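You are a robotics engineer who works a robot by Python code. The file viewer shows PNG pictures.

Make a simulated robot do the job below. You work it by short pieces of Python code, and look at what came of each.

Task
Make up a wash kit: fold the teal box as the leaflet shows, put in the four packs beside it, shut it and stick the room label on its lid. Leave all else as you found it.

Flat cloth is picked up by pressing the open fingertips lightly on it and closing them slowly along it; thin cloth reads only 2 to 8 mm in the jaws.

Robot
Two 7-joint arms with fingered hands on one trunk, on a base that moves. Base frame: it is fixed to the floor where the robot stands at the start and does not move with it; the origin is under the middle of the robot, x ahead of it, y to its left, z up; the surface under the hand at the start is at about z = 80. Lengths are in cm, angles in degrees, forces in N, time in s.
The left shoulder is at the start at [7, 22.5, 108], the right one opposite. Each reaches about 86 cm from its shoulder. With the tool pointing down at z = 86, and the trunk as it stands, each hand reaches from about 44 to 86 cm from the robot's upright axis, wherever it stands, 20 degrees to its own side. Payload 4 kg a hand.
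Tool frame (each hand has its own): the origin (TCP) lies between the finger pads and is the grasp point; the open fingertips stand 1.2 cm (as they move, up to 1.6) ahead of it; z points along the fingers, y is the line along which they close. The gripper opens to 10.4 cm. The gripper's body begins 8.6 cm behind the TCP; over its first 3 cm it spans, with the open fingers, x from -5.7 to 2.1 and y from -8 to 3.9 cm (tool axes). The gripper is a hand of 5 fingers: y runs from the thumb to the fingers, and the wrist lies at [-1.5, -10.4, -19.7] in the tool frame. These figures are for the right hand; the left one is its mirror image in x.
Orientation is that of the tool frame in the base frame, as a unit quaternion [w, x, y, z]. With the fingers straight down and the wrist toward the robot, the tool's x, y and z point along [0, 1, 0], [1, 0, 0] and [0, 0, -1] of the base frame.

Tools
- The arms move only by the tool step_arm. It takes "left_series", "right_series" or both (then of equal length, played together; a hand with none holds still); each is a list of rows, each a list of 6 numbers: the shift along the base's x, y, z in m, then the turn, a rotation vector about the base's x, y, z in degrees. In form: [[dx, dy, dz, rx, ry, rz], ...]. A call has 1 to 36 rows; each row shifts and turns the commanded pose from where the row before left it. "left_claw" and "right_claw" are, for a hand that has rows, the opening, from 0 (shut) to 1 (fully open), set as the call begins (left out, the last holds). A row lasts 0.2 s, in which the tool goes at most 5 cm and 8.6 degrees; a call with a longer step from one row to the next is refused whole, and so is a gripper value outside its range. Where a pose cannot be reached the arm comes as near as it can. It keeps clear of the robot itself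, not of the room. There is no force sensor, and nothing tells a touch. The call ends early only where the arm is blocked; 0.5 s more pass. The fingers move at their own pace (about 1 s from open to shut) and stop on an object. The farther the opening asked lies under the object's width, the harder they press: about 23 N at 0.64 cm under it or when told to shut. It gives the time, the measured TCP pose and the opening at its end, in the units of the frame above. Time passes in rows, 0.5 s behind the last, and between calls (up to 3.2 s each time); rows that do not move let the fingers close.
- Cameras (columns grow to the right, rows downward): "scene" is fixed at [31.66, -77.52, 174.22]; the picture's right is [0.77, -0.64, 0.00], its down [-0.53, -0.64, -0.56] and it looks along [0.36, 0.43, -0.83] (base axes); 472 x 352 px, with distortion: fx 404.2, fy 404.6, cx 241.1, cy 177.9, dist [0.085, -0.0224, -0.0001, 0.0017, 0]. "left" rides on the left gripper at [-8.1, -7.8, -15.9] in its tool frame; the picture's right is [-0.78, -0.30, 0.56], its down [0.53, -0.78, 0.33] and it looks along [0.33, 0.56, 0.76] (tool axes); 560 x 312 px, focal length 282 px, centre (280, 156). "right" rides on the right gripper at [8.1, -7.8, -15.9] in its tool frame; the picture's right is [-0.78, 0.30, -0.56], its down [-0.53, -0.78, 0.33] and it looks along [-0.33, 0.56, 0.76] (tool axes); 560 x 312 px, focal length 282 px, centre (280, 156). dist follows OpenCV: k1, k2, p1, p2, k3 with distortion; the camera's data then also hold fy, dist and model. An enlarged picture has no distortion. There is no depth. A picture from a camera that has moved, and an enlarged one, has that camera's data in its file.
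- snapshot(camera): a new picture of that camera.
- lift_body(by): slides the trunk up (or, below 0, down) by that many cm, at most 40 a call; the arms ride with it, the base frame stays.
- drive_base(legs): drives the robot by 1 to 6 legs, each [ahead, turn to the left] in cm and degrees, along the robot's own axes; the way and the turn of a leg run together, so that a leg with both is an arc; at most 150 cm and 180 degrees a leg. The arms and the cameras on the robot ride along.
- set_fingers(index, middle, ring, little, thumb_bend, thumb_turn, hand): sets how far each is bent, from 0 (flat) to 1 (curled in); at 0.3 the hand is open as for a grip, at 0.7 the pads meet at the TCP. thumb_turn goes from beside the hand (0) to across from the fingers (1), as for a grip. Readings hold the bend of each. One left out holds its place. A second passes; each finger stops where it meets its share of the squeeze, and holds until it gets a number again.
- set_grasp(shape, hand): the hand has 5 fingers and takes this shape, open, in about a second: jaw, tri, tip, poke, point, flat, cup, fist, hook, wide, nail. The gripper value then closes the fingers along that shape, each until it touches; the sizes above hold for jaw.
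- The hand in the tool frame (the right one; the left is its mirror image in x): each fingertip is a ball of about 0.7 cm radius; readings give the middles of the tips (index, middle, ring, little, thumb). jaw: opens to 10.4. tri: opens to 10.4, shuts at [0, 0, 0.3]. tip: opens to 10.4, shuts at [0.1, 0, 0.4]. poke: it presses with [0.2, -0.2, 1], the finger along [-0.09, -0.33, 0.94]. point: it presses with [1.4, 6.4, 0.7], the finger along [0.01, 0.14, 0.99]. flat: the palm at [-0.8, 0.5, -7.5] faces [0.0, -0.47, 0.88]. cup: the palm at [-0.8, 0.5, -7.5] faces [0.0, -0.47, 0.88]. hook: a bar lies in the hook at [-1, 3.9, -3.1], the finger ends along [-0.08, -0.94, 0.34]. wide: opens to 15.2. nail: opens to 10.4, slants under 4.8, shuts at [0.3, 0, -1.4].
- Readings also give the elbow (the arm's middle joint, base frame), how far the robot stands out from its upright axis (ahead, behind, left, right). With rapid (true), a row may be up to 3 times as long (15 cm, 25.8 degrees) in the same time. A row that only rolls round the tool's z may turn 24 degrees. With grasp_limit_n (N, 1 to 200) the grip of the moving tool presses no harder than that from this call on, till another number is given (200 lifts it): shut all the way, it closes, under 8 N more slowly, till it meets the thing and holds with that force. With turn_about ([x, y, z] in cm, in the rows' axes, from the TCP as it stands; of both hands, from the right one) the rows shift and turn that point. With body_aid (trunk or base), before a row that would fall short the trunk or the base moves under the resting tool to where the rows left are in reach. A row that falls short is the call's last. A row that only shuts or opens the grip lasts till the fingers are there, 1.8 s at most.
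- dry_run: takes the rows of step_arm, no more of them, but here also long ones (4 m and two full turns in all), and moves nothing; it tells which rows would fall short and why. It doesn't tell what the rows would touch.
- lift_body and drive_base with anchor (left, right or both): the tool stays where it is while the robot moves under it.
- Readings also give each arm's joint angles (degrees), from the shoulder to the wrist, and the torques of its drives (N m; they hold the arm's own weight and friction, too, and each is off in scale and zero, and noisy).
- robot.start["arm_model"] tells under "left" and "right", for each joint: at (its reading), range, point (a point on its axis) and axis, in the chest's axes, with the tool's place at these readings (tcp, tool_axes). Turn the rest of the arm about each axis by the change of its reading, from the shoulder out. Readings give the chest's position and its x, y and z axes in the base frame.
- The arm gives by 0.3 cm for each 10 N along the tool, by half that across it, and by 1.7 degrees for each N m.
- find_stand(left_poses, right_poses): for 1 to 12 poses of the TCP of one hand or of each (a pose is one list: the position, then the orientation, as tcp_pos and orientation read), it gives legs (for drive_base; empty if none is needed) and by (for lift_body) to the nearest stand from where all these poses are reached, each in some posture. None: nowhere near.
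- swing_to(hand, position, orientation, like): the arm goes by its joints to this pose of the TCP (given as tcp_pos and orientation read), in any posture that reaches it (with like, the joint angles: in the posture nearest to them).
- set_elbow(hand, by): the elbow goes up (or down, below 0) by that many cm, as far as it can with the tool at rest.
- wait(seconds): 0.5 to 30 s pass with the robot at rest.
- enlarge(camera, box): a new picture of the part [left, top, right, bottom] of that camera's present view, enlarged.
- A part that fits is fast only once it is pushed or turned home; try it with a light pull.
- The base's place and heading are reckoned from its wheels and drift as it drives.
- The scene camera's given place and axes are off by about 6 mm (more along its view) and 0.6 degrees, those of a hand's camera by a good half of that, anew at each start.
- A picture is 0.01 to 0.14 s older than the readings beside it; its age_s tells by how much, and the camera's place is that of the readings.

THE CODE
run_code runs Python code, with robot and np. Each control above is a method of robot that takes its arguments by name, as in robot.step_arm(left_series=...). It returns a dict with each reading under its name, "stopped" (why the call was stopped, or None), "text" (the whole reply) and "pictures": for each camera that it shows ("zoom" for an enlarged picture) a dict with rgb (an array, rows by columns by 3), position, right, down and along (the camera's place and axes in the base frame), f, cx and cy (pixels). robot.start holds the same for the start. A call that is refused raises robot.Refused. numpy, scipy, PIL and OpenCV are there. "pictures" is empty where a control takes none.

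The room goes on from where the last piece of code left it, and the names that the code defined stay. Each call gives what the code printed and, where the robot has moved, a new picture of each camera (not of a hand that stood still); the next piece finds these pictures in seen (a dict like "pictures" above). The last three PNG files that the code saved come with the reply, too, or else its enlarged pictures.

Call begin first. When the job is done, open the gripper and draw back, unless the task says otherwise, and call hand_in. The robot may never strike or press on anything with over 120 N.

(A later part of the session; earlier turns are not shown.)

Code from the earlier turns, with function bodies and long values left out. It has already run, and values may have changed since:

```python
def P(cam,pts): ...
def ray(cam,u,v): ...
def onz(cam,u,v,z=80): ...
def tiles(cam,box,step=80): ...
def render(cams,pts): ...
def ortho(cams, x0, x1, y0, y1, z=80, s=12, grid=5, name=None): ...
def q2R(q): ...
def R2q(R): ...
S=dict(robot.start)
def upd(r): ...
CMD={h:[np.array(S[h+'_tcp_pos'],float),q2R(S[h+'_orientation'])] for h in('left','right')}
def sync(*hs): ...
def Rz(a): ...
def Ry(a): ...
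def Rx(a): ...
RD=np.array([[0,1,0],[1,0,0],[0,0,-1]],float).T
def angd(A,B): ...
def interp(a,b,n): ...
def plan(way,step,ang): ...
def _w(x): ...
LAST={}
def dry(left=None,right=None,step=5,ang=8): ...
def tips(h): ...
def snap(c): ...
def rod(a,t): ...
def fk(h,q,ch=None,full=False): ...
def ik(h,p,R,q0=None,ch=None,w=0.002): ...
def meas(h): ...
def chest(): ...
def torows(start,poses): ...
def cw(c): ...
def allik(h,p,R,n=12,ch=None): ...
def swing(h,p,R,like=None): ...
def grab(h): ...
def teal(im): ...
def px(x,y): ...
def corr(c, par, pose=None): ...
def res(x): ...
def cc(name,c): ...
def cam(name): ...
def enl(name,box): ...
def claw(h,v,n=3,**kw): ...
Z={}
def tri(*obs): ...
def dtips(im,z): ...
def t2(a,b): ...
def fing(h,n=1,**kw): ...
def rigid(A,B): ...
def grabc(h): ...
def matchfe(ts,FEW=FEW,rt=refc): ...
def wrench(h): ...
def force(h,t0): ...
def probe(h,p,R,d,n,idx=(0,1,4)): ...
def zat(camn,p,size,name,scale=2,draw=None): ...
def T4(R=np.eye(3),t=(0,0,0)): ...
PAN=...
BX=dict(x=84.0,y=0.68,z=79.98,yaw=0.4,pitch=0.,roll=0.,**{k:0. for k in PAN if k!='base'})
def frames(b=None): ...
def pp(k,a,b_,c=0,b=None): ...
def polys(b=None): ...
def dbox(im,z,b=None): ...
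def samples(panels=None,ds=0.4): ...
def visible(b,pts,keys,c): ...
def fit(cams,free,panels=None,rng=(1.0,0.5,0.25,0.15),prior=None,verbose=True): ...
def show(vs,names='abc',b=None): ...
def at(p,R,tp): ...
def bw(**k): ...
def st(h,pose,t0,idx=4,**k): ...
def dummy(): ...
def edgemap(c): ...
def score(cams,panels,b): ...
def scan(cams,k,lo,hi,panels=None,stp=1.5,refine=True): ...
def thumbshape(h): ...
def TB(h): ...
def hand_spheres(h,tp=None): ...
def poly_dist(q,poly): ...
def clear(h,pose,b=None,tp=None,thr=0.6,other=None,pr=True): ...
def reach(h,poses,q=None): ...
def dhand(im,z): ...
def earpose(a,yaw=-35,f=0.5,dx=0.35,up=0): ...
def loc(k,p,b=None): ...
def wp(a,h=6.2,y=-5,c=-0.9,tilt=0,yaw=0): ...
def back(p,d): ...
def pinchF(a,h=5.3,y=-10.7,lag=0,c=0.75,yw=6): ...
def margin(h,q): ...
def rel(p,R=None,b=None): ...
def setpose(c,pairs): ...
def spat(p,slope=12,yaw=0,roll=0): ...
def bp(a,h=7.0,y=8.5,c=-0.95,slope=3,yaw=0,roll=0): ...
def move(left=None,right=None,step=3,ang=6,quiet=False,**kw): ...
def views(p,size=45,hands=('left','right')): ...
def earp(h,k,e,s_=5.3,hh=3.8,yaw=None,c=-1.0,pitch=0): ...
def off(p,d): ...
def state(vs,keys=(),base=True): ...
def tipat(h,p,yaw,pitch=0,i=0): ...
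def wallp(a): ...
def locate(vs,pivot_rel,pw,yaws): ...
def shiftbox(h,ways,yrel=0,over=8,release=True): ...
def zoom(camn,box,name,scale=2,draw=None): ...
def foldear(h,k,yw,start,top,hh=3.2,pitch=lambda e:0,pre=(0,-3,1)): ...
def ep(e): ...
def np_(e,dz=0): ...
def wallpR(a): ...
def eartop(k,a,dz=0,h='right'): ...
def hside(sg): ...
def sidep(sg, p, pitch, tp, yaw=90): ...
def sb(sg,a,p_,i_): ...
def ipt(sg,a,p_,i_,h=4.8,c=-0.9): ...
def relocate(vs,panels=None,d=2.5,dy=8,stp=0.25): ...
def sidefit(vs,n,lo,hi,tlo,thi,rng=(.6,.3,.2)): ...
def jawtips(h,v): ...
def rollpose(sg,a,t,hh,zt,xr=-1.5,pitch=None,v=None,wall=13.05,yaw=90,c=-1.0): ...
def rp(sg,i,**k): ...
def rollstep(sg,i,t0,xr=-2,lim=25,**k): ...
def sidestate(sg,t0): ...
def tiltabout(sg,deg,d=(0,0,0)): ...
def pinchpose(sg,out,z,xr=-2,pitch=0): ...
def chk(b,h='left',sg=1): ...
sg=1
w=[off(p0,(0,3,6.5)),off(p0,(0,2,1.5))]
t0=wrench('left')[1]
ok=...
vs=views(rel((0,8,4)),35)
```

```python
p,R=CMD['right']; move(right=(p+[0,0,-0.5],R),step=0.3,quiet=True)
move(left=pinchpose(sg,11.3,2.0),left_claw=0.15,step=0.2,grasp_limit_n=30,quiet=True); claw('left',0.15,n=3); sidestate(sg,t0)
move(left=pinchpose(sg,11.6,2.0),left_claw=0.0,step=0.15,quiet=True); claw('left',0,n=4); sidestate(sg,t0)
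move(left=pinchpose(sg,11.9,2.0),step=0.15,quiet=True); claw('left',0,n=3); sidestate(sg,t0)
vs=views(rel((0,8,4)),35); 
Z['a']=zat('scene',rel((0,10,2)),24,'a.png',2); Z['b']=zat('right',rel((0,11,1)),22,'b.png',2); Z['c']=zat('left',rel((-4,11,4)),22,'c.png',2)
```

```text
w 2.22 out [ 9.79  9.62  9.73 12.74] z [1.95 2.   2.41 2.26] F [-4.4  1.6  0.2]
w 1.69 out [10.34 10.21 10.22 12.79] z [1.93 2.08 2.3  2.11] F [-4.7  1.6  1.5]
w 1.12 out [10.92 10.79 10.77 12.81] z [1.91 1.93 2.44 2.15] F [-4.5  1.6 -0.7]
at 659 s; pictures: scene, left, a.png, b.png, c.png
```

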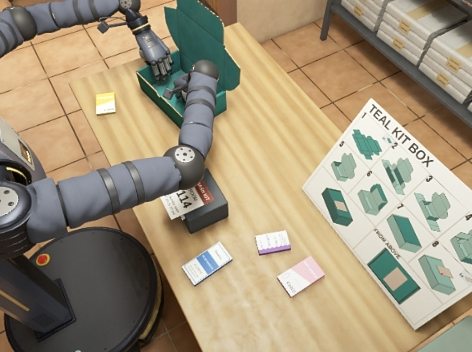

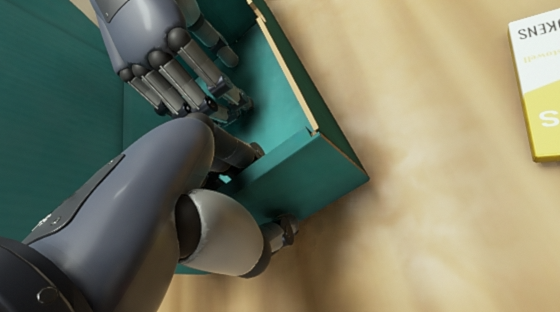

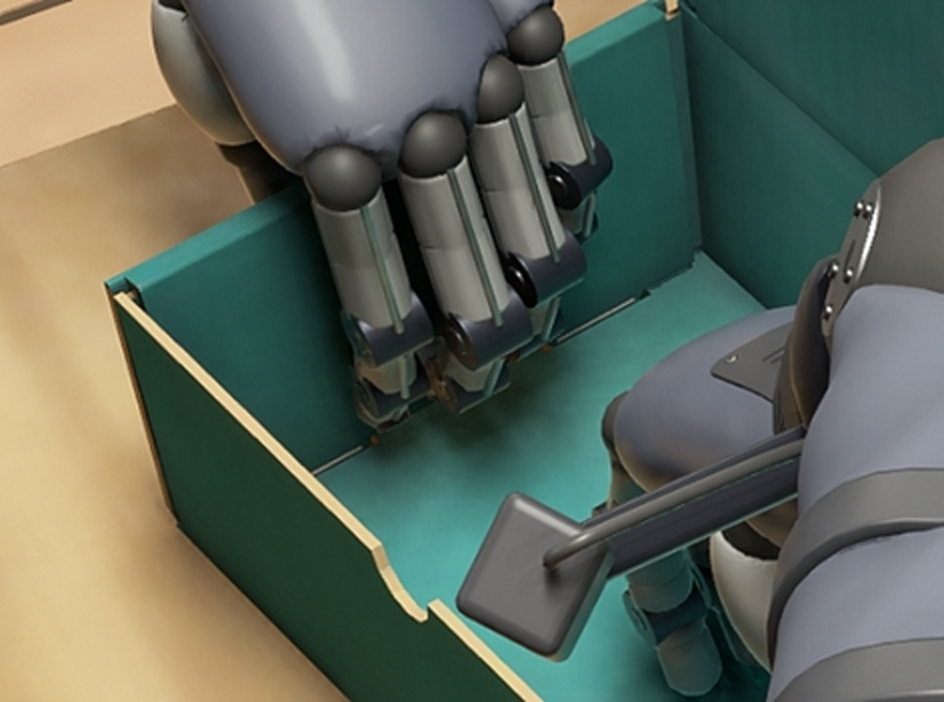

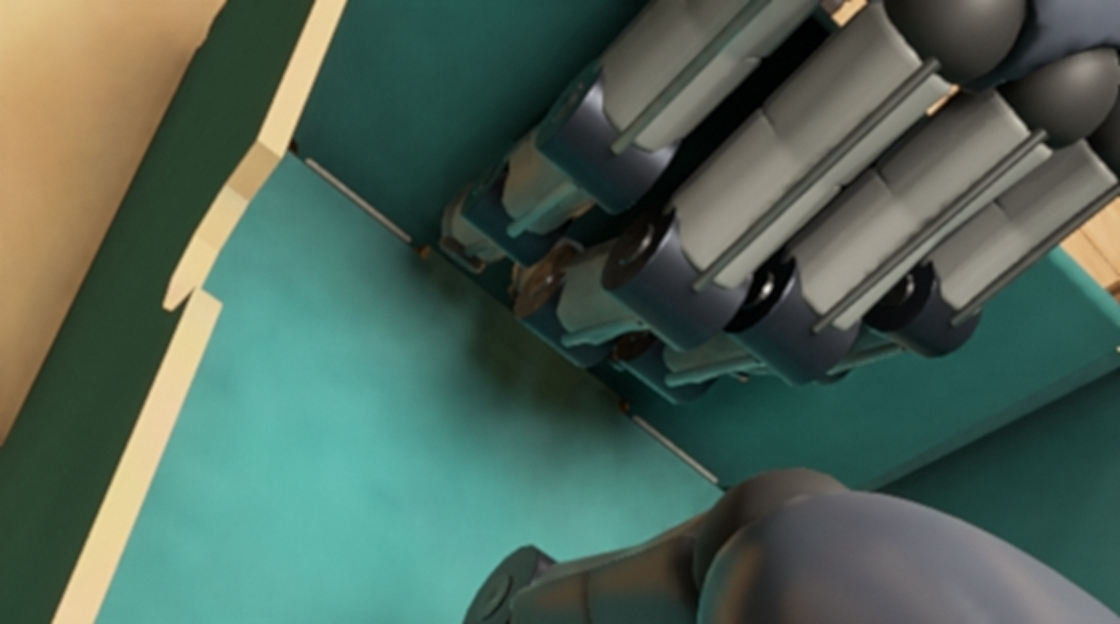

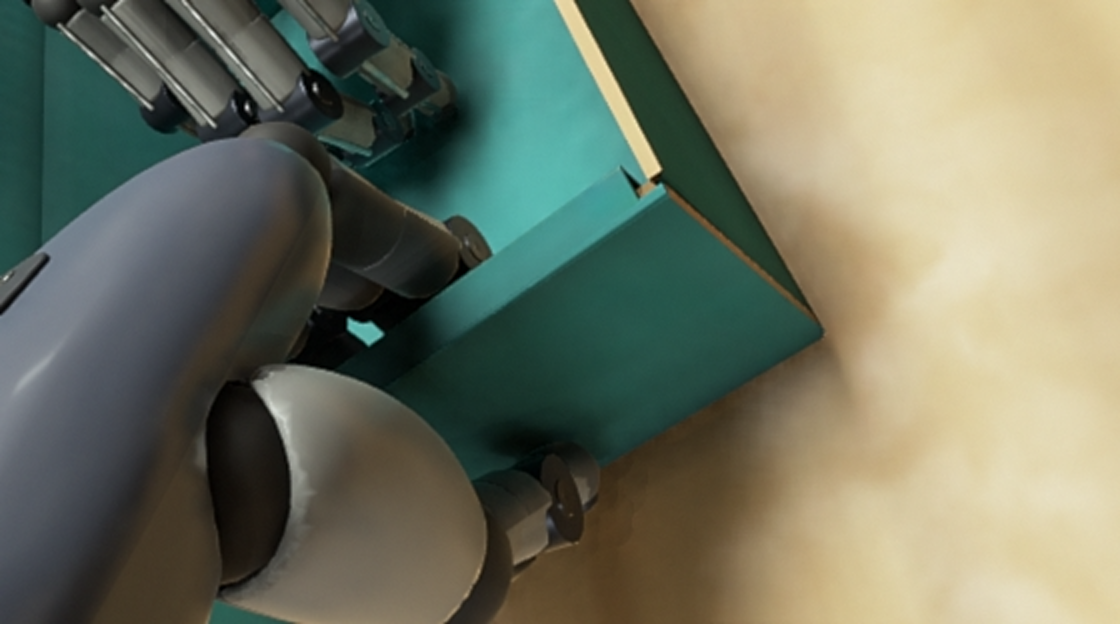

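```python
move(left=pinchpose(sg,12.0,2.0),step=0.1,quiet=True); claw('left',0,n=4); sidestate(sg,t0)
Z['a']=zat('right',rel((0,11,1)),22,'a.png',2)
move(left=pinchpose(sg,11.6,2.0),left_claw=0.22,step=0.15,quiet=True); claw('left',0.22,n=3); sidestate(sg,t0)
Z['b']=zat('right',rel((0,11,1)),22,'b.png',2)
Z['c']=zat('scene',rel((0,10,2)),24,'c.png',2)
```

```text
w 1.03 out [11.02 10.81 10.86 12.82] z [1.87 2.08 2.36 2.18] F [-3.3 -0.5  0.3]
w 2.37 out [ 9.93  9.83  9.71 13.79] z [2.02 1.91 2.32 2.04] F [-2.7  0.5  0.3]
at 662 s; pictures: scene, left, a.png, b.png, c.png
```

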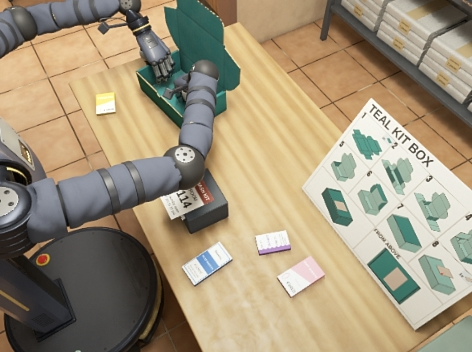

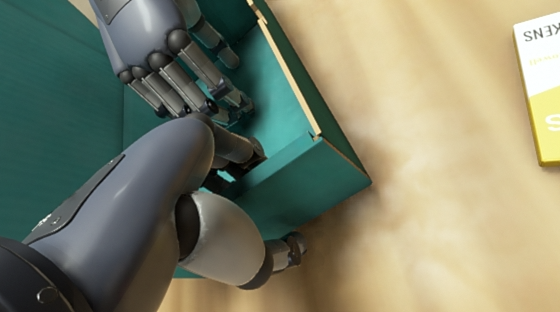

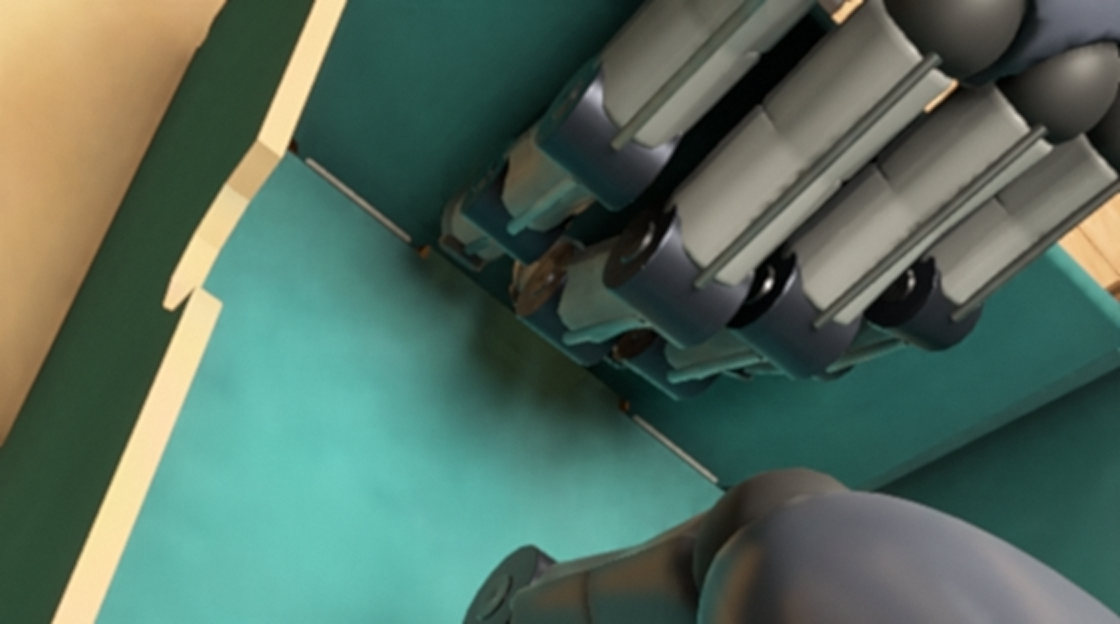

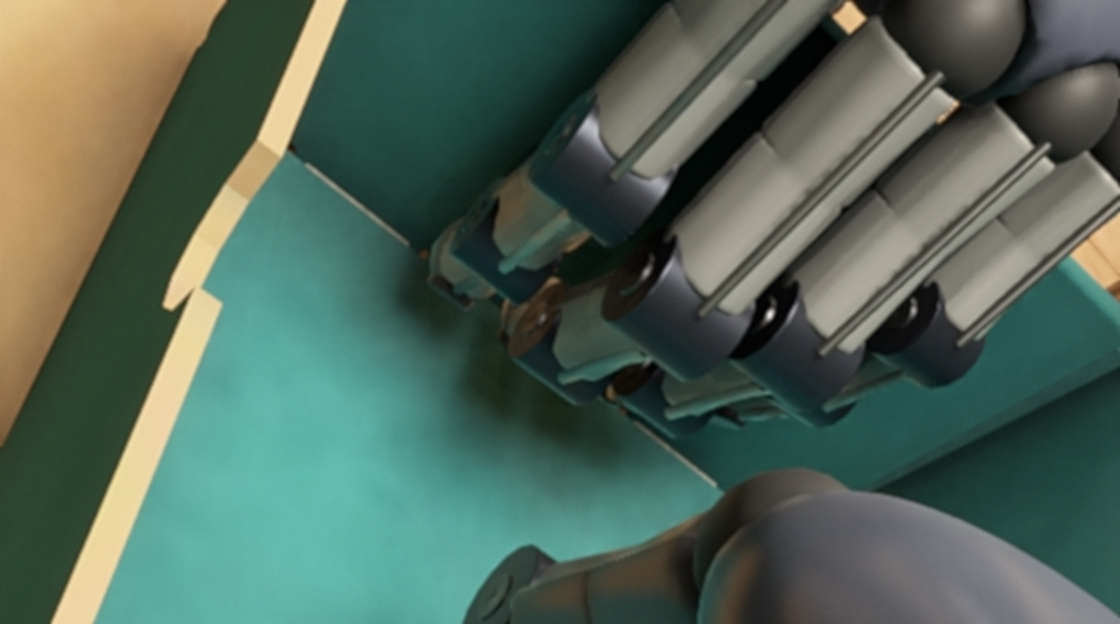

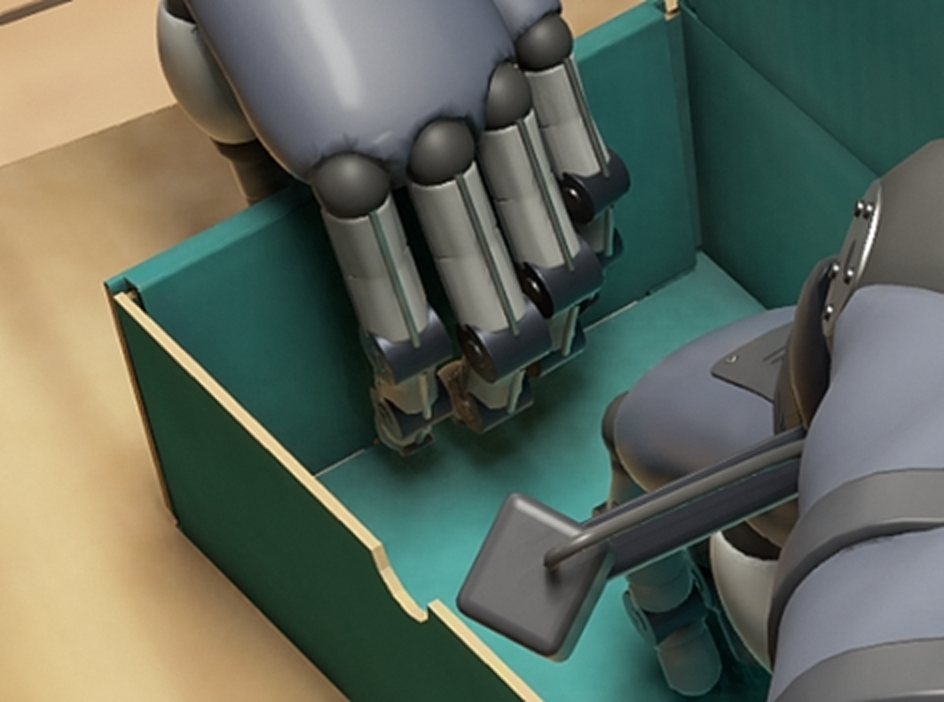

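```python
BX.update(SL=90,PL=90,IL=90,eFL=90,eBL=90)
claw('left',0.42,n=3)
p,R=CMD['left']; move(left=[(p+[0,0,8.5],R),(p+[-2,3,12],R)],step=1.2)
p,R=CMD['right']; move(right=[(p+[0,0,11],R),(p+[-2,-7,13],R)],step=1.5)
vs=views(rel((0,0,5)),50); fit(vs,['x','y','yaw','F','B','lid','tuck','fL','fR'],list(PAN),rng=(.6,.3,.15)); show(vs)
```

```text
left at [70.02 30.   94.16] err [ 0.1   0.37 -0.17] ang 0.6 q [62, 59, -44, 90, 106, -89, -54]
right at [72.99  3.83 92.27] err [ 0.11 -0.01 -0.31] ang 0.3 q [87, 20, -82, 80, 107, -65, -37]
fit {'x': 75.67, 'y': 15.65, 'yaw': 8.05, 'F': 88.82, 'B': 88.74, 'lid': -1.98, 'tuck': -3.62, 'fL': -1.46, 'fR': -0.99} n 920 inl 0.69
at 669 s; pictures: scene, right, left, a.png, b.png, c.png
```

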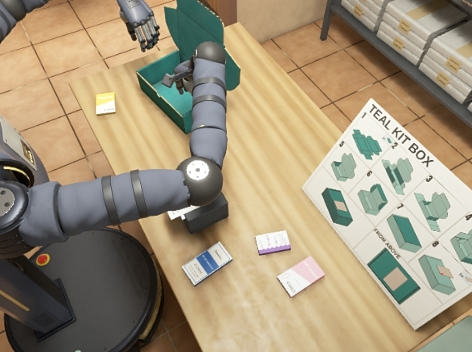

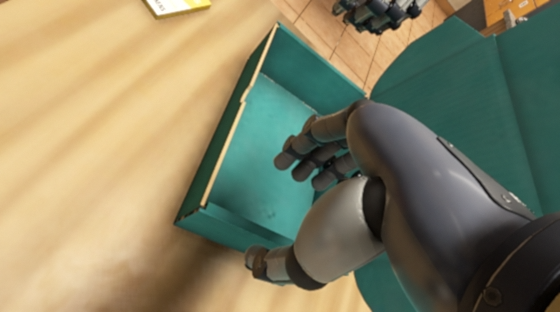

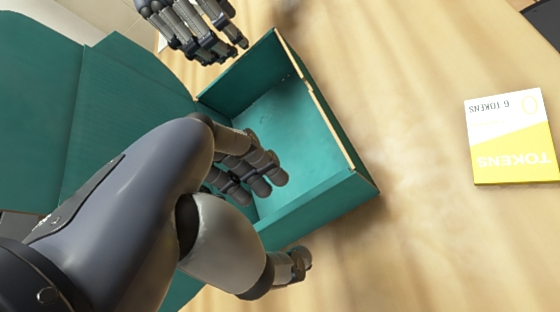

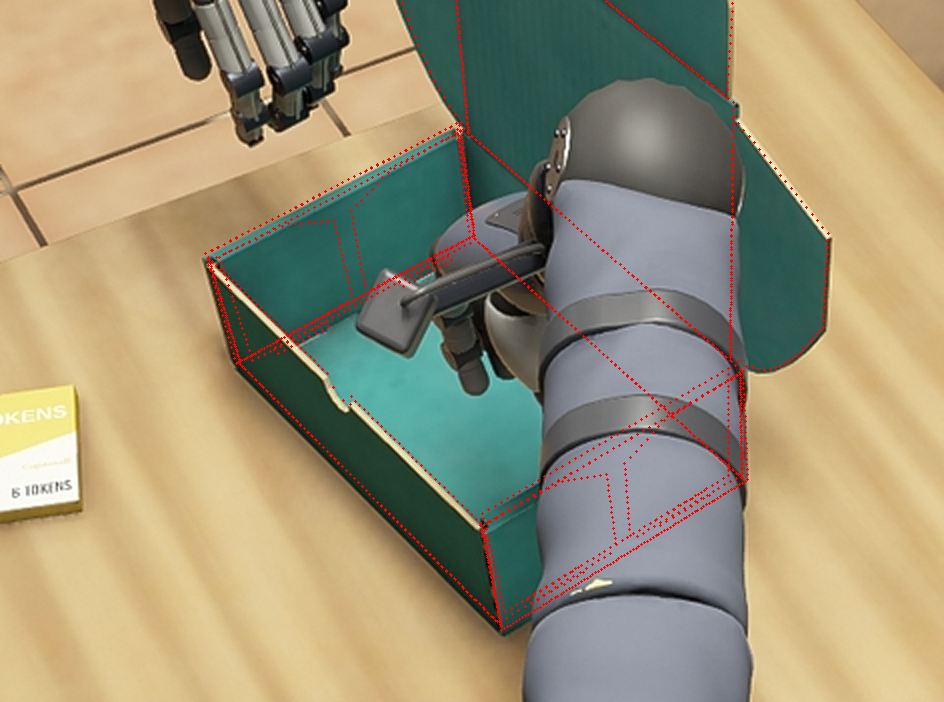

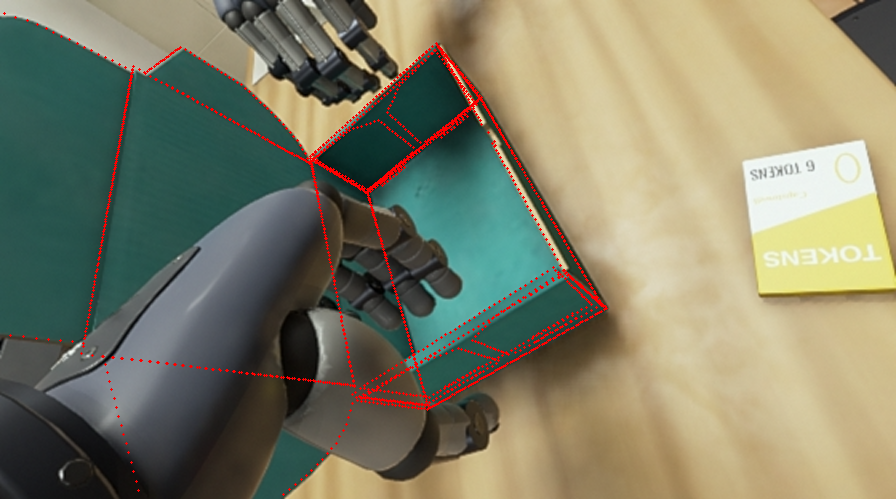

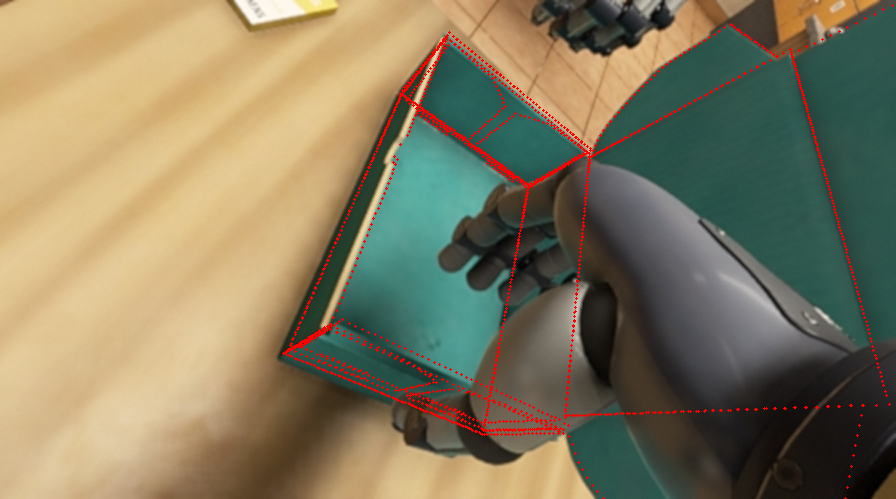

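```python
Z['a']=zat('left',rel((0,-11.3,1)),20,'a.png',2); Z['b']=zat('right',rel((0,11.3,1)),20,'b.png',2)
def flappose(sg,phi,psi,s=3.5,d=9.5,tau=40,tp=(0,0,0.35),c=0,b=None):
    # pinch of lid side flap; phi flap angle, psi hand angle
    b=dict(b or BX); n='fL' if sg>0 else 'fR'
    b[n]=phi; p=pp(n,s,-sg*d,c,b=b)
    b[n]=psi; F=frames(b)[n]; f=F[:3,0]; up=-sg*F[:3,1]; nin=F[:3,2]
    z=-f*np.cos(np.radians(tau))-up*np.sin(np.radians(tau)); y=-nin
    return at(p,np.c_[np.cross(y,z),y,z],tp)
for (bx,by,yw) in [(72,4,0),(74,4,0),(76,2,0),(70,2,0)]:
  b=bw(x=bx,y=by,yaw=yw,B=89,lid=-2,tuck=0,fL=0,fR=0)
  for tau in (30,50):
    for sg in (1,-1):
        h=hside(sg); q=np.array(S[h+'_joint angles']); out=[]
        for phi,psi in [(0,0),(20,35),(55,70),(90,100),(130,100)]:
            p=flappose(sg,phi,psi,tau=tau,b=b); q,e,a=ik(h,p[0],p[1],q); out.append(('%.1f/%.0f'%(e,a),np.round(q).astype(int).tolist()))
        print((bx,by,yw),tau,h,[o[0] for o in out],out[0][1],out[-1][1])
```

```text
(72, 4, 0) 30 left ['0.0/0', '0.0/0', '0.0/0', '0.0/0', '0.0/0'] [45, 50, -31, 94, 92, -53, 42] [32, -16, -29, 103, -66, -108, 112]
(72, 4, 0) 30 right ['0.0/0', '0.0/0', '0.0/0', '0.0/0', '0.2/1'] [60, 50, -55, 98, 86, -39, 58] [37, -21, -38, 92, -66, -113, 122]
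(72, 4, 0) 50 left ['0.0/0', '0.0/0', '0.0/0', '2.1/10', '2.1/9'] [62, 53, -49, 96, 82, -60, 49] [104, 18, -102, 92, 67, -113, 170]
(72, 4, 0) 50 right ['0.0/0', '0.0/0', '0.0/0', '2.6/11', '2.4/10'] [73, 47, -64, 99, 75, -55, 64] [106, -1, -107, 74, 75, -113, 170]
(74, 4, 0) 30 left ['0.0/0', '0.0/0', '0.0/0', '0.0/0', '0.0/0'] [48, 47, -32, 89, 92, -54, 40] [35, -15, -28, 99, -64, -108, 115]
(74, 4, 0) 30 right ['0.0/0', '0.0/0', '0.0/0', '0.0/0', '0.1/0'] [60, 47, -55, 93, 88, -40, 55] [40, -21, -36, 87, -63, -113, 124]
(74, 4, 0) 50 left ['0.0/0', '0.0/0', '0.0/0', '1.6/7', '1.6/7'] [64, 50, -49, 91, 82, -60, 46] [103, 16, -102, 88, 64, -113, 170]
(74, 4, 0) 50 right ['0.0/0', '0.0/0', '0.0/0', '2.0/9', '1.8/7'] [74, 45, -65, 94, 76, -55, 61] [104, -1, -105, 71, 71, -113, 170]
(76, 2, 0) 30 left ['0.0/0', '0.0/0', '0.0/0', '0.0/0', '0.0/0'] [51, 43, -34, 85, 90, -54, 40] [39, -15, -30, 92, -61, -108, 119]
(76, 2, 0) 30 right ['0.0/0', '0.0/0', '0.0/0', '0.0/0', '0.0/0'] [61, 46, -53, 87, 93, -43, 47] [42, -19, -34, 85, -60, -111, 124]
(76, 2, 0) 50 left ['0.0/0', '0.0/0', '0.0/0', '1.2/5', '1.1/5'] [66, 46, -51, 87, 80, -61, 46] [101, 11, -102, 80, 63, -113, 170]
(76, 2, 0) 50 right ['0.0/0', '0.0/0', '0.0/0', '1.4/6', '1.2/5'] [75, 44, -65, 88, 80, -54, 54] [102, 2, -103, 72, 66, -113, 170]
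(70, 2, 0) 30 left ['0.0/0', '0.0/0', '0.0/0', '0.0/0', '0.0/0'] [43, 52, -32, 100, 89, -50, 48] [30, -18, -32, 105, -70, -110, 112]
(70, 2, 0) 30 right ['0.0/0', '0.0/0', '0.0/0', '0.0/0', '0.0/0'] [59, 55, -56, 102, 89, -37, 57] [33, -21, -37, 98, -70, -113, 117]
(70, 2, 0) 50 left ['0.0/0', '0.0/0', '0.0/0', '2.7/13', '2.7/13'] [61, 54, -49, 102, 78, -60, 55] [106, 15, -103, 92, 72, -113, 170]
(70, 2, 0) 50 right ['0.0/0', '0.0/0', '0.0/0', '3.0/14', '2.9/13'] [72, 52, -64, 103, 76, -54, 64] [108, 4, -106, 82, 77, -113, 170]
at 669 s; pictures: a.png, b.png
```

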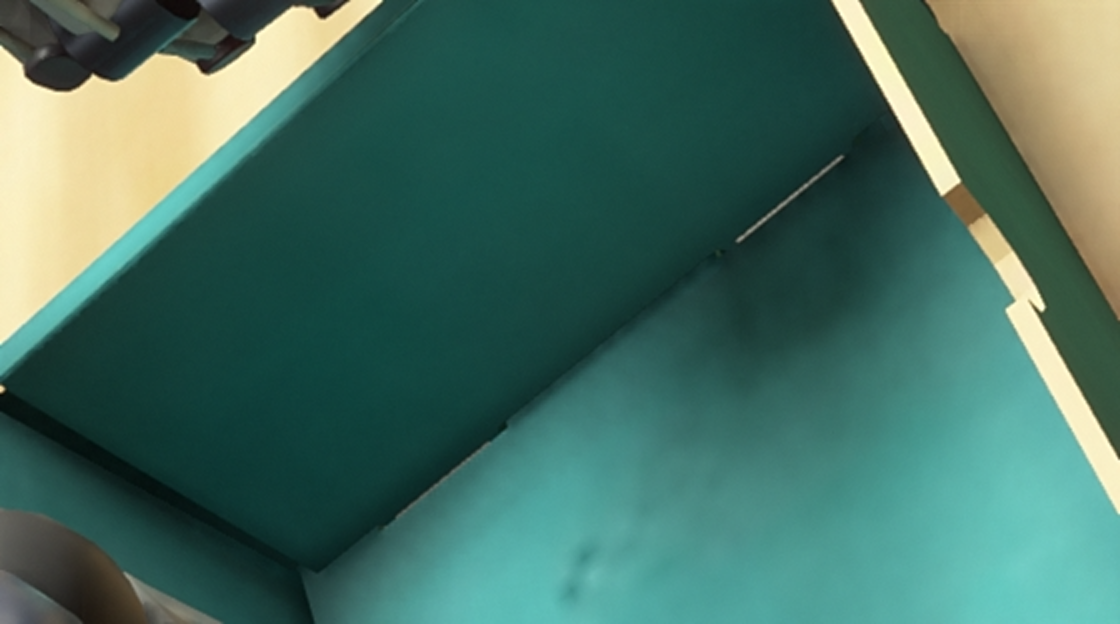

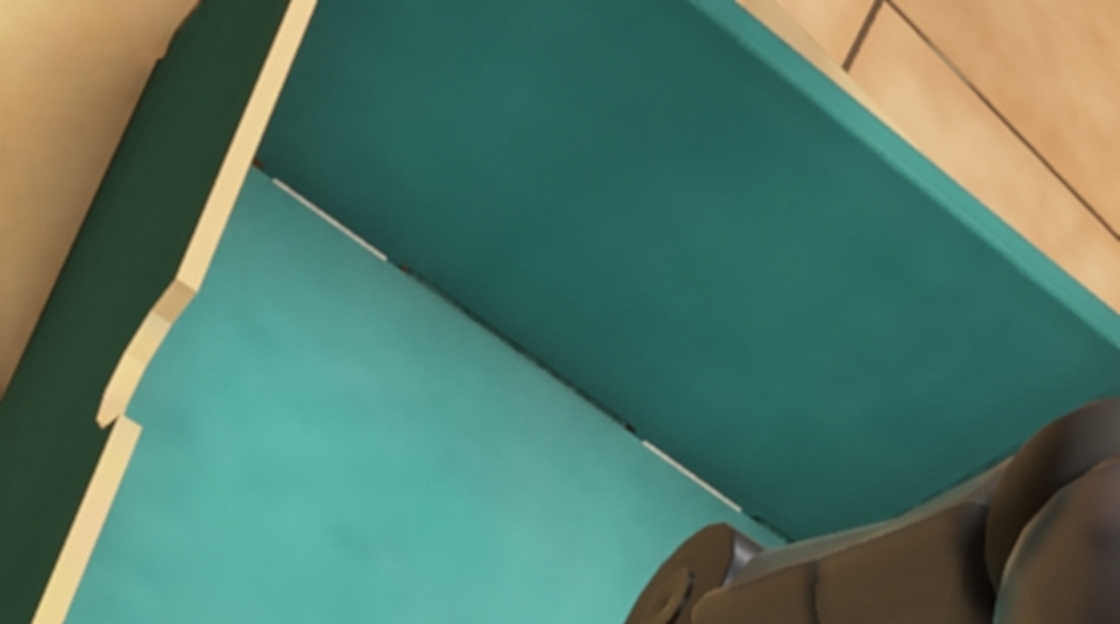

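```python
print([l for l in LAST['r']['text'].split('\n') if l.startswith(('trunk','chest','stands','robot'))])
tgt=(np.array([66,-38,100.]),Rz(40)@RD)
q=reach('right',[tgt])
p,R=CMD['right']
move(right=[(p+[-3,-6,7],R),(np.array([66,-20,101.]),Rz(65)@RD),tgt],step=3.5,ang=6)
Z['a']=zat('scene',(65,-42,80.5),38,'a.png',2)
Z['b']=zoom('right',[0,0,420,312],'b.png',2)
```

```text
['trunk travel left (down, up): [-60.2, 33.8]', 'robot x, y, heading: [18.68, -2.77, -8.1]', 'stands out: [61.2, 27.0, 57.7, 39.0]', 'chest position: [18.83, -2.88, 110.58]', 'chest axes: [[0.9901, -0.1406, 0.0], [0.1406, 0.9901, 0.0003], [-0.0001, -0.0003, 1.0]]']
  ik [ 82.  85. -65. 107. 105. -71. -18.] e 0.0 a 0.0 elbow [ 31. -55. 111.]
right at [ 66.34 -38.17  99.84] err [ 0.34 -0.17 -0.16] ang 0.3 q [90, 85, -74, 107, 106, -70, -19]
at 673 s; pictures: scene, right, a.png, b.png
```

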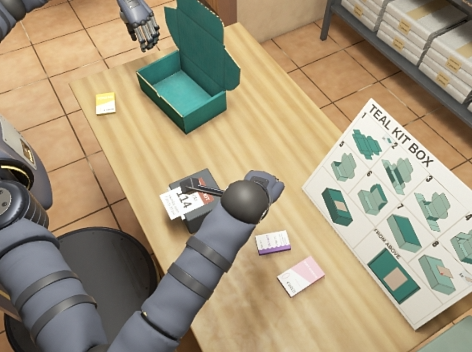

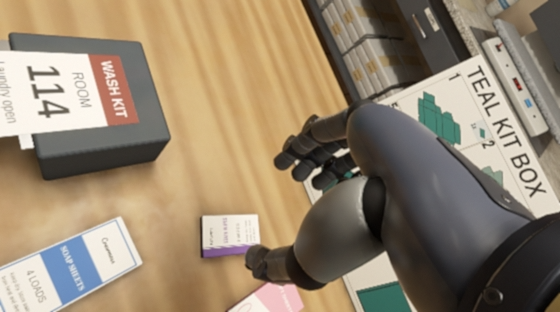

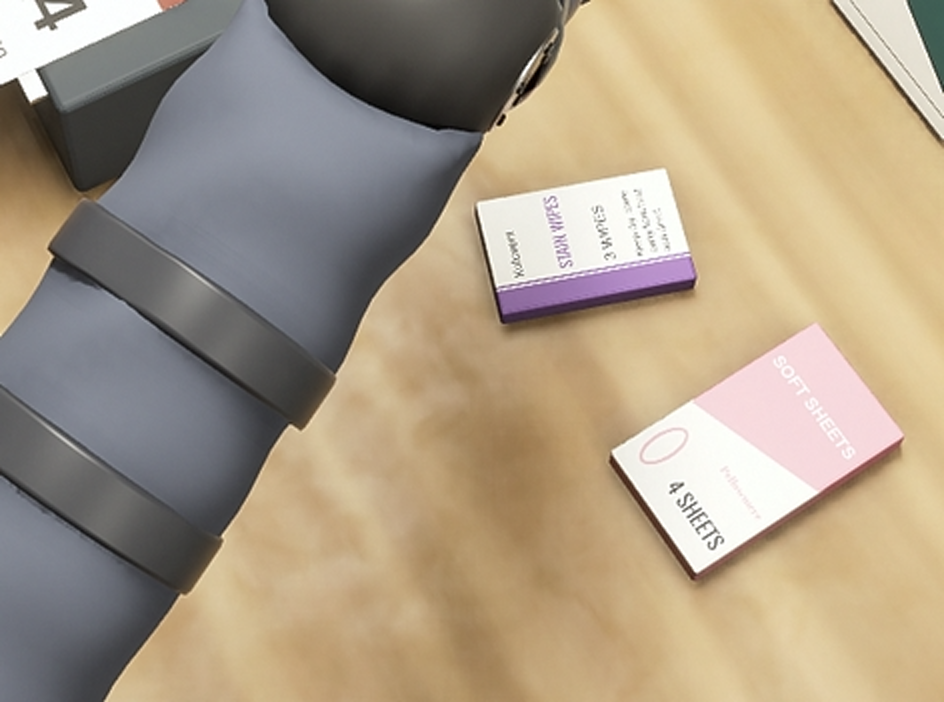

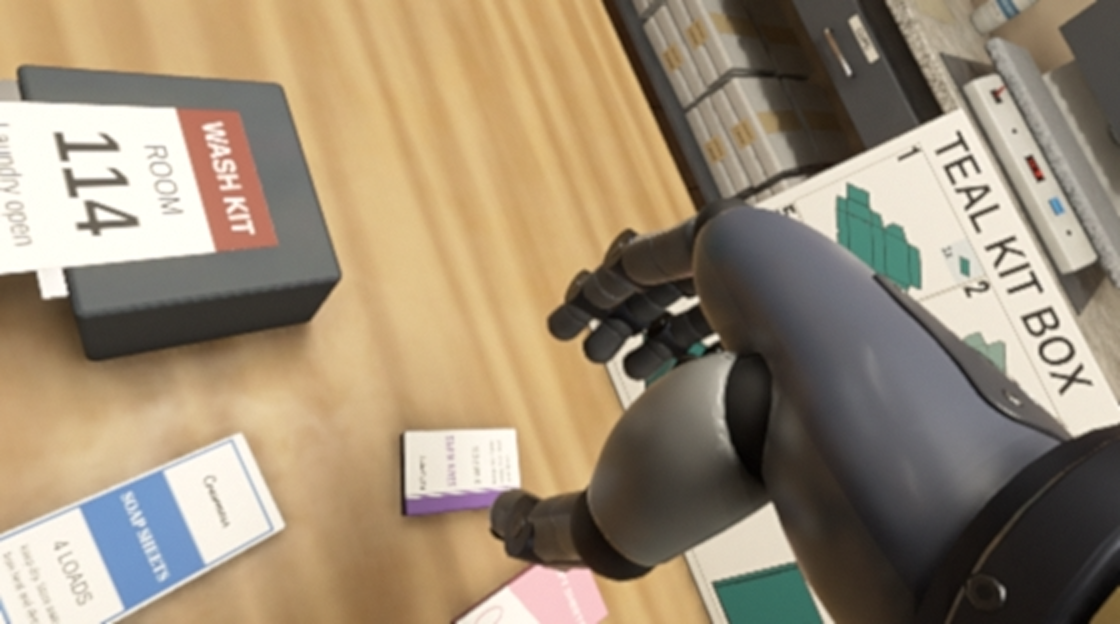

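```python
for o in [(('a',477,202),('b',405,430)),(('a',666,169),('b',516,428)),(('a',503,311),('b',407,515))]: print(tri(*o))
def packfit(c,uvs,z):
    C=np.array([onz(c,u,v,z) for u,v in uvs]); e1=(C[1]-C[0]+C[2]-C[3])/2; e2=(C[3]-C[0]+C[2]-C[1])/2
    L,W_=np.linalg.norm(e1),np.linalg.norm(e2); a1=np.degrees(np.arctan2(e1[1],e1[0])); a2=np.degrees(np.arctan2(e2[1],e2[0]))
    print('c',C.mean(0),'L %.2f W %.2f yaw %.1f %.1f'%(L,W_,a1,a2)); return C
packfit(Z['a'],[(477,202),(666,169),(694,278),(503,311)],80.85)
packfit(Z['a'],[(611,453),(817,323),(903,437),(694,573)],80.85)
print(onz(Z['b'],239,434,80.85),onz(Z['b'],285,526,80.85))
b=bw(x=75,y=4,yaw=0,B=89,lid=-2,tuck=0,fL=0,fR=0)
c0=chest()
for dz in (0,12,22):
  ch=(c0[0]+[0,0,dz],c0[1])
  for tau in (15,35):
    for sg in (1,-1):
        h=hside(sg); q=np.array([60,50,-55,98,86,-39,58.]); out=[]
        for phi,psi in [(0,0),(20,35),(40,55),(55,70),(75,85),(90,100),(130,100)]:
            p=flappose(sg,phi,psi,tau=tau,b=b); q,e,a=ik(h,p[0],p[1],q,ch=ch); out.append(('%.1f/%.0f'%(e,a),np.round(q).astype(int).tolist()))
        print(dz,tau,h,max(o[0] for o in out),out[0][1],out[3][1],out[-1][1])
```

```text
(array([ 68.67, -36.53,  80.63]), np.float64(0.02698776485552839))
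(array([ 76.  , -39.48,  80.91]), np.float64(0.07646598766702975))
(array([ 66.77, -41.21,  81.05]), np.float64(0.03430062370565427))
c [ 71.37 -40.32  80.85] L 7.85 W 4.85 yaw -21.5 -111.7
c [ 72.08 -50.88  80.85] L 9.92 W 5.46 yaw 0.0 -90.5
[ 60.11 -33.27  80.85] [ 60.63 -38.73  80.85]
0 15 left 0.0/0 [40, 42, -24, 83, 102, -50, 32] [20, 6, -21, 122, -31, -77, 112] [30, -11, -33, 99, -68, -98, 130]
0 15 right 0.0/0 [43, 37, -32, 89, 92, -43, 44] [25, 1, -33, 116, -40, -83, 119] [36, -17, -41, 86, -68, -105, 137]
0 35 left 0.0/0 [55, 49, -41, 87, 92, -53, 40] [32, 3, -20, 118, -25, -99, 95] [39, -16, -26, 95, -61, -110, 112]
0 35 right 0.4/2 [61, 44, -51, 91, 83, -48, 54] [36, -4, -30, 112, -32, -102, 102] [42, -21, -34, 85, -60, -113, 121]
12 15 left 0.0/0 [31, 32, -17, 73, 103, -52, 13] [7, 6, -20, 112, -41, -57, 125] [21, -8, -35, 89, -69, -91, 148]
12 15 right 0.0/0 [33, 30, -28, 78, 99, -41, 21] [12, 2, -33, 106, -50, -66, 133] [28, -15, -43, 76, -69, -98, 154]
12 35 left 0.0/0 [42, 44, -39, 81, 93, -45, 27] [18, 7, -23, 112, -28, -82, 106] [27, -12, -29, 90, -58, -102, 128]
12 35 right 0.0/0 [47, 40, -50, 85, 82, -38, 42] [22, 1, -33, 106, -35, -87, 114] [34, -17, -38, 77, -56, -108, 137]
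22 15 left 0.0/0 [29, 22, -8, 55, 101, -58, -6] [1, 1, -16, 97, -55, -41, 138] [18, -7, -35, 74, -71, -85, 164]
22 15 right 0.0/0 [29, 21, -22, 61, 105, -44, -1] [7, 0, -30, 91, -62, -53, 149] [23, -18, -37, 59, -76, -89, 170]
22 35 left 0.0/0 [34, 35, -32, 69, 94, -44, 10] [10, 7, -23, 102, -34, -67, 117] [23, -9, -31, 79, -56, -94, 142]
22 35 right 0.0/0 [38, 32, -44, 73, 86, -35, 23] [16, 2, -34, 95, -40, -74, 125] [30, -16, -40, 65, -53, -100, 151]
at 673 s; pictures: none, as the robot has not moved
```

```python
p,R=CMD['left']
g=rel((-7.35,3.5,13.5),RD); reach('left',[g,rel((-7.35,3.5,5.5),RD),rel((-7.35,3.5,5.5),RD,bw(x=74.5,y=4,yaw=0))])
move(left=[(p+[-6,-3,2],Rz(-45)@RD),g],step=3,ang=7)
vs=shiftbox('left',[(74.5,4,0)],yrel=3.5)
fit(vs,['x','y','yaw','F','B','lid'],list(PAN),rng=(.6,.3,.15)); show(vs)
```

```text
ik [ 92.  53. -87. 128.  57. -88.  83.] e 0.0 a 0.0 elbow [ 48.  48. 112.]
  ik [ 81.  53. -91. 127.  44. -83.  86.] e 0.0 a 0.0 elbow [ 47.  47. 107.]
  ik [ 86.  35. -97. 123.  45. -85.  93.] e 0.0 a 0.0 elbow [ 54.  40. 109.]
left at [68.16 18.12 93.26] err [ 0.26  0.03 -0.22] ang 0.6 q [66, 48, -57, 128, 48, -102, 71]

left at [67.43  7.53 85.57] err [ 0.28  0.03 -0.06] ang 0.5 q [60, 32, -68, 123, 33, -99, 73]
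fit {'x': 75.05, 'y': 4.2, 'yaw': 1.84} n 740 inl 0.54
fit {'x': 74.96, 'y': 4.16, 'yaw': 1.7, 'F': 89.94, 'B': 87.81, 'lid': 0.39} n 742 inl 0.70
at 691 s; pictures: scene, left, a.png, b.png, c.png
```

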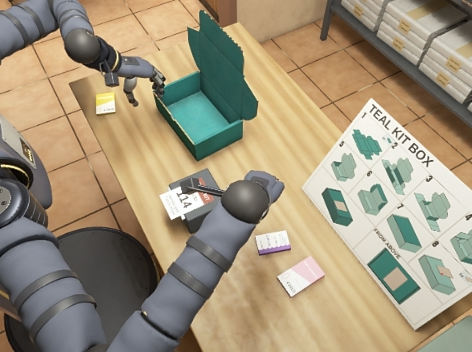

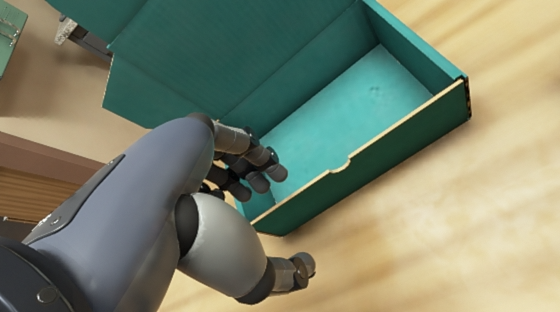

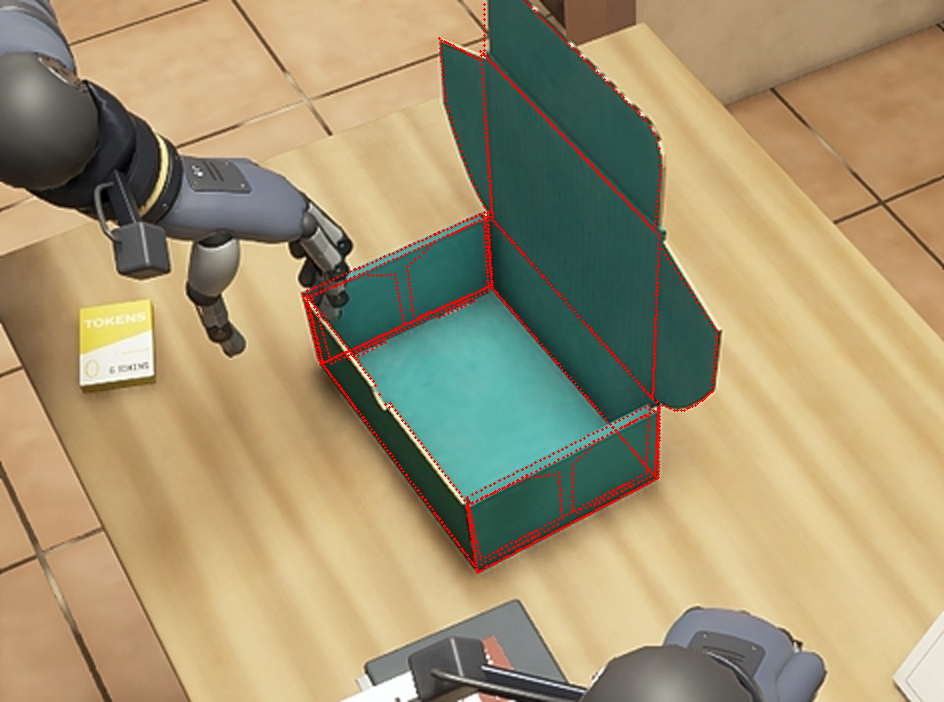

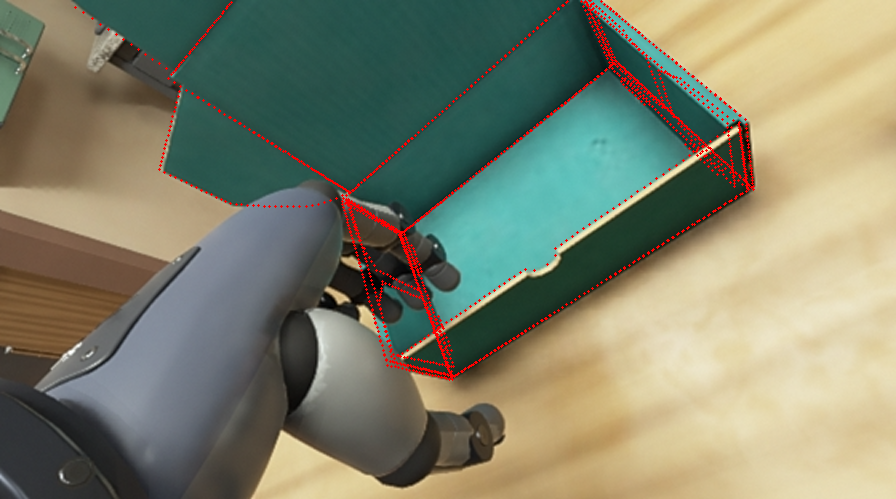

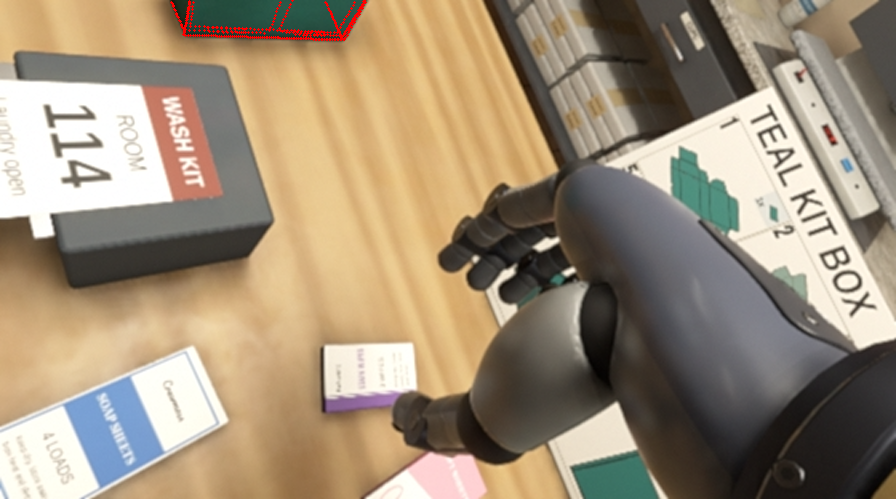

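```python
p,R=CMD['left']
tg=(np.array([58,22,96.]),Rz(-30)@Ry(-15)@RD)
move(left=tg,step=3,ang=7)
PK={'soft':(72.08,-50.88,90),'stain':(71.37,-40.32,68.4),'soap':(54.9,-36.5,95.4)}
for k,(x,y,a) in PK.items():
    g=(np.array([x,y,81.35]),Rz(a)@RD); print(k); reach('right',[g]); clear('right',g,tp=jawtips('right',0.65),thr=1.5)
for yy in (-3.9,3.9):
    g=rel((0.6,yy,1.6),Rz(90)@RD); reach('right',[g]); clear('right',g,tp=jawtips('right',0.62),thr=1.0)
move(right=(np.array([60,-36,96.]),Rz(85)@RD),step=3,ang=7)
Z['a']=zat('scene',(55,-36,80.5),25,'a.png',2)
Z['b']=zoom('right',[0,0,420,312],'b.png',2)
Z['c']=zoom('left',[140,0,560,312],'c.png',2)
```

```text
NOTE: left hand out of reach, approached as far as the arm can: row 3 (row 3: joint 4 at its end (1 is at the shoulder); short by 1.7 cm and 4.0 degrees)
soft
  ik [  71.   55.  -68.   36.  114.  -98. -110.] e 0.0 a 0.0 elbow [ 45. -49. 104.]
midT/table:0.3 indT/table:0.4 thT/table:0.5 rinT/table:0.8 ind3/table:1.2 mid3/table:1.2 th3/table:1.4
stain
  ik [ 54.  68. -56.  78. 111. -71. -68.] e 0.0 a 0.0 elbow [ 38. -52. 103.]
midT/table:0.3 indT/table:0.4 thT/table:0.5 rinT/table:0.8 ind3/table:1.2 mid3/table:1.2 th3/table:1.4
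soap
  ik [ 54.  88. -70. 108. 122. -69. -87.] e 0.0 a 0.0 elbow [ 29. -55. 109.]
midT/table:0.3 indT/table:0.4 thT/table:0.5 rinT/table:0.8 ind3/table:1.2 mid3/table:1.2 mid2/disp:1.3 mid1/disp:1.3 th3/table:1.4 mid3/disp:1.5
  ik [ 70.  21. -73.  73.  96. -67. -47.] e 0.0 a 0.0 elbow [ 56. -32. 100.]
indT/base:0.4 midT/base:0.4 thT/base:0.5 indT/table:0.6 midT/table:0.6 thT/table:0.7 rinT/base:0.8 rinT/table:1.0
  ik [ 72.  10. -75.  66.  93. -64. -43.] e 0.0 a 0.0 elbow [ 57. -26. 101.]
indT/base:0.4 midT/base:0.4 thT/base:0.5 indT/table:0.6 midT/table:0.6 thT/table:0.7 rinT/base:0.8 mid2/IL:0.9 mid1/IL:0.9 wrist/lid:1.0 rinT/table:1.0
right at [ 60.16 -36.12  95.79] err [ 0.16 -0.12 -0.21] ang 0.7 q [83, 84, -75, 105, 125, -82, -65]
at 694 s; pictures: scene, right, left, a.png, b.png, c.png
```

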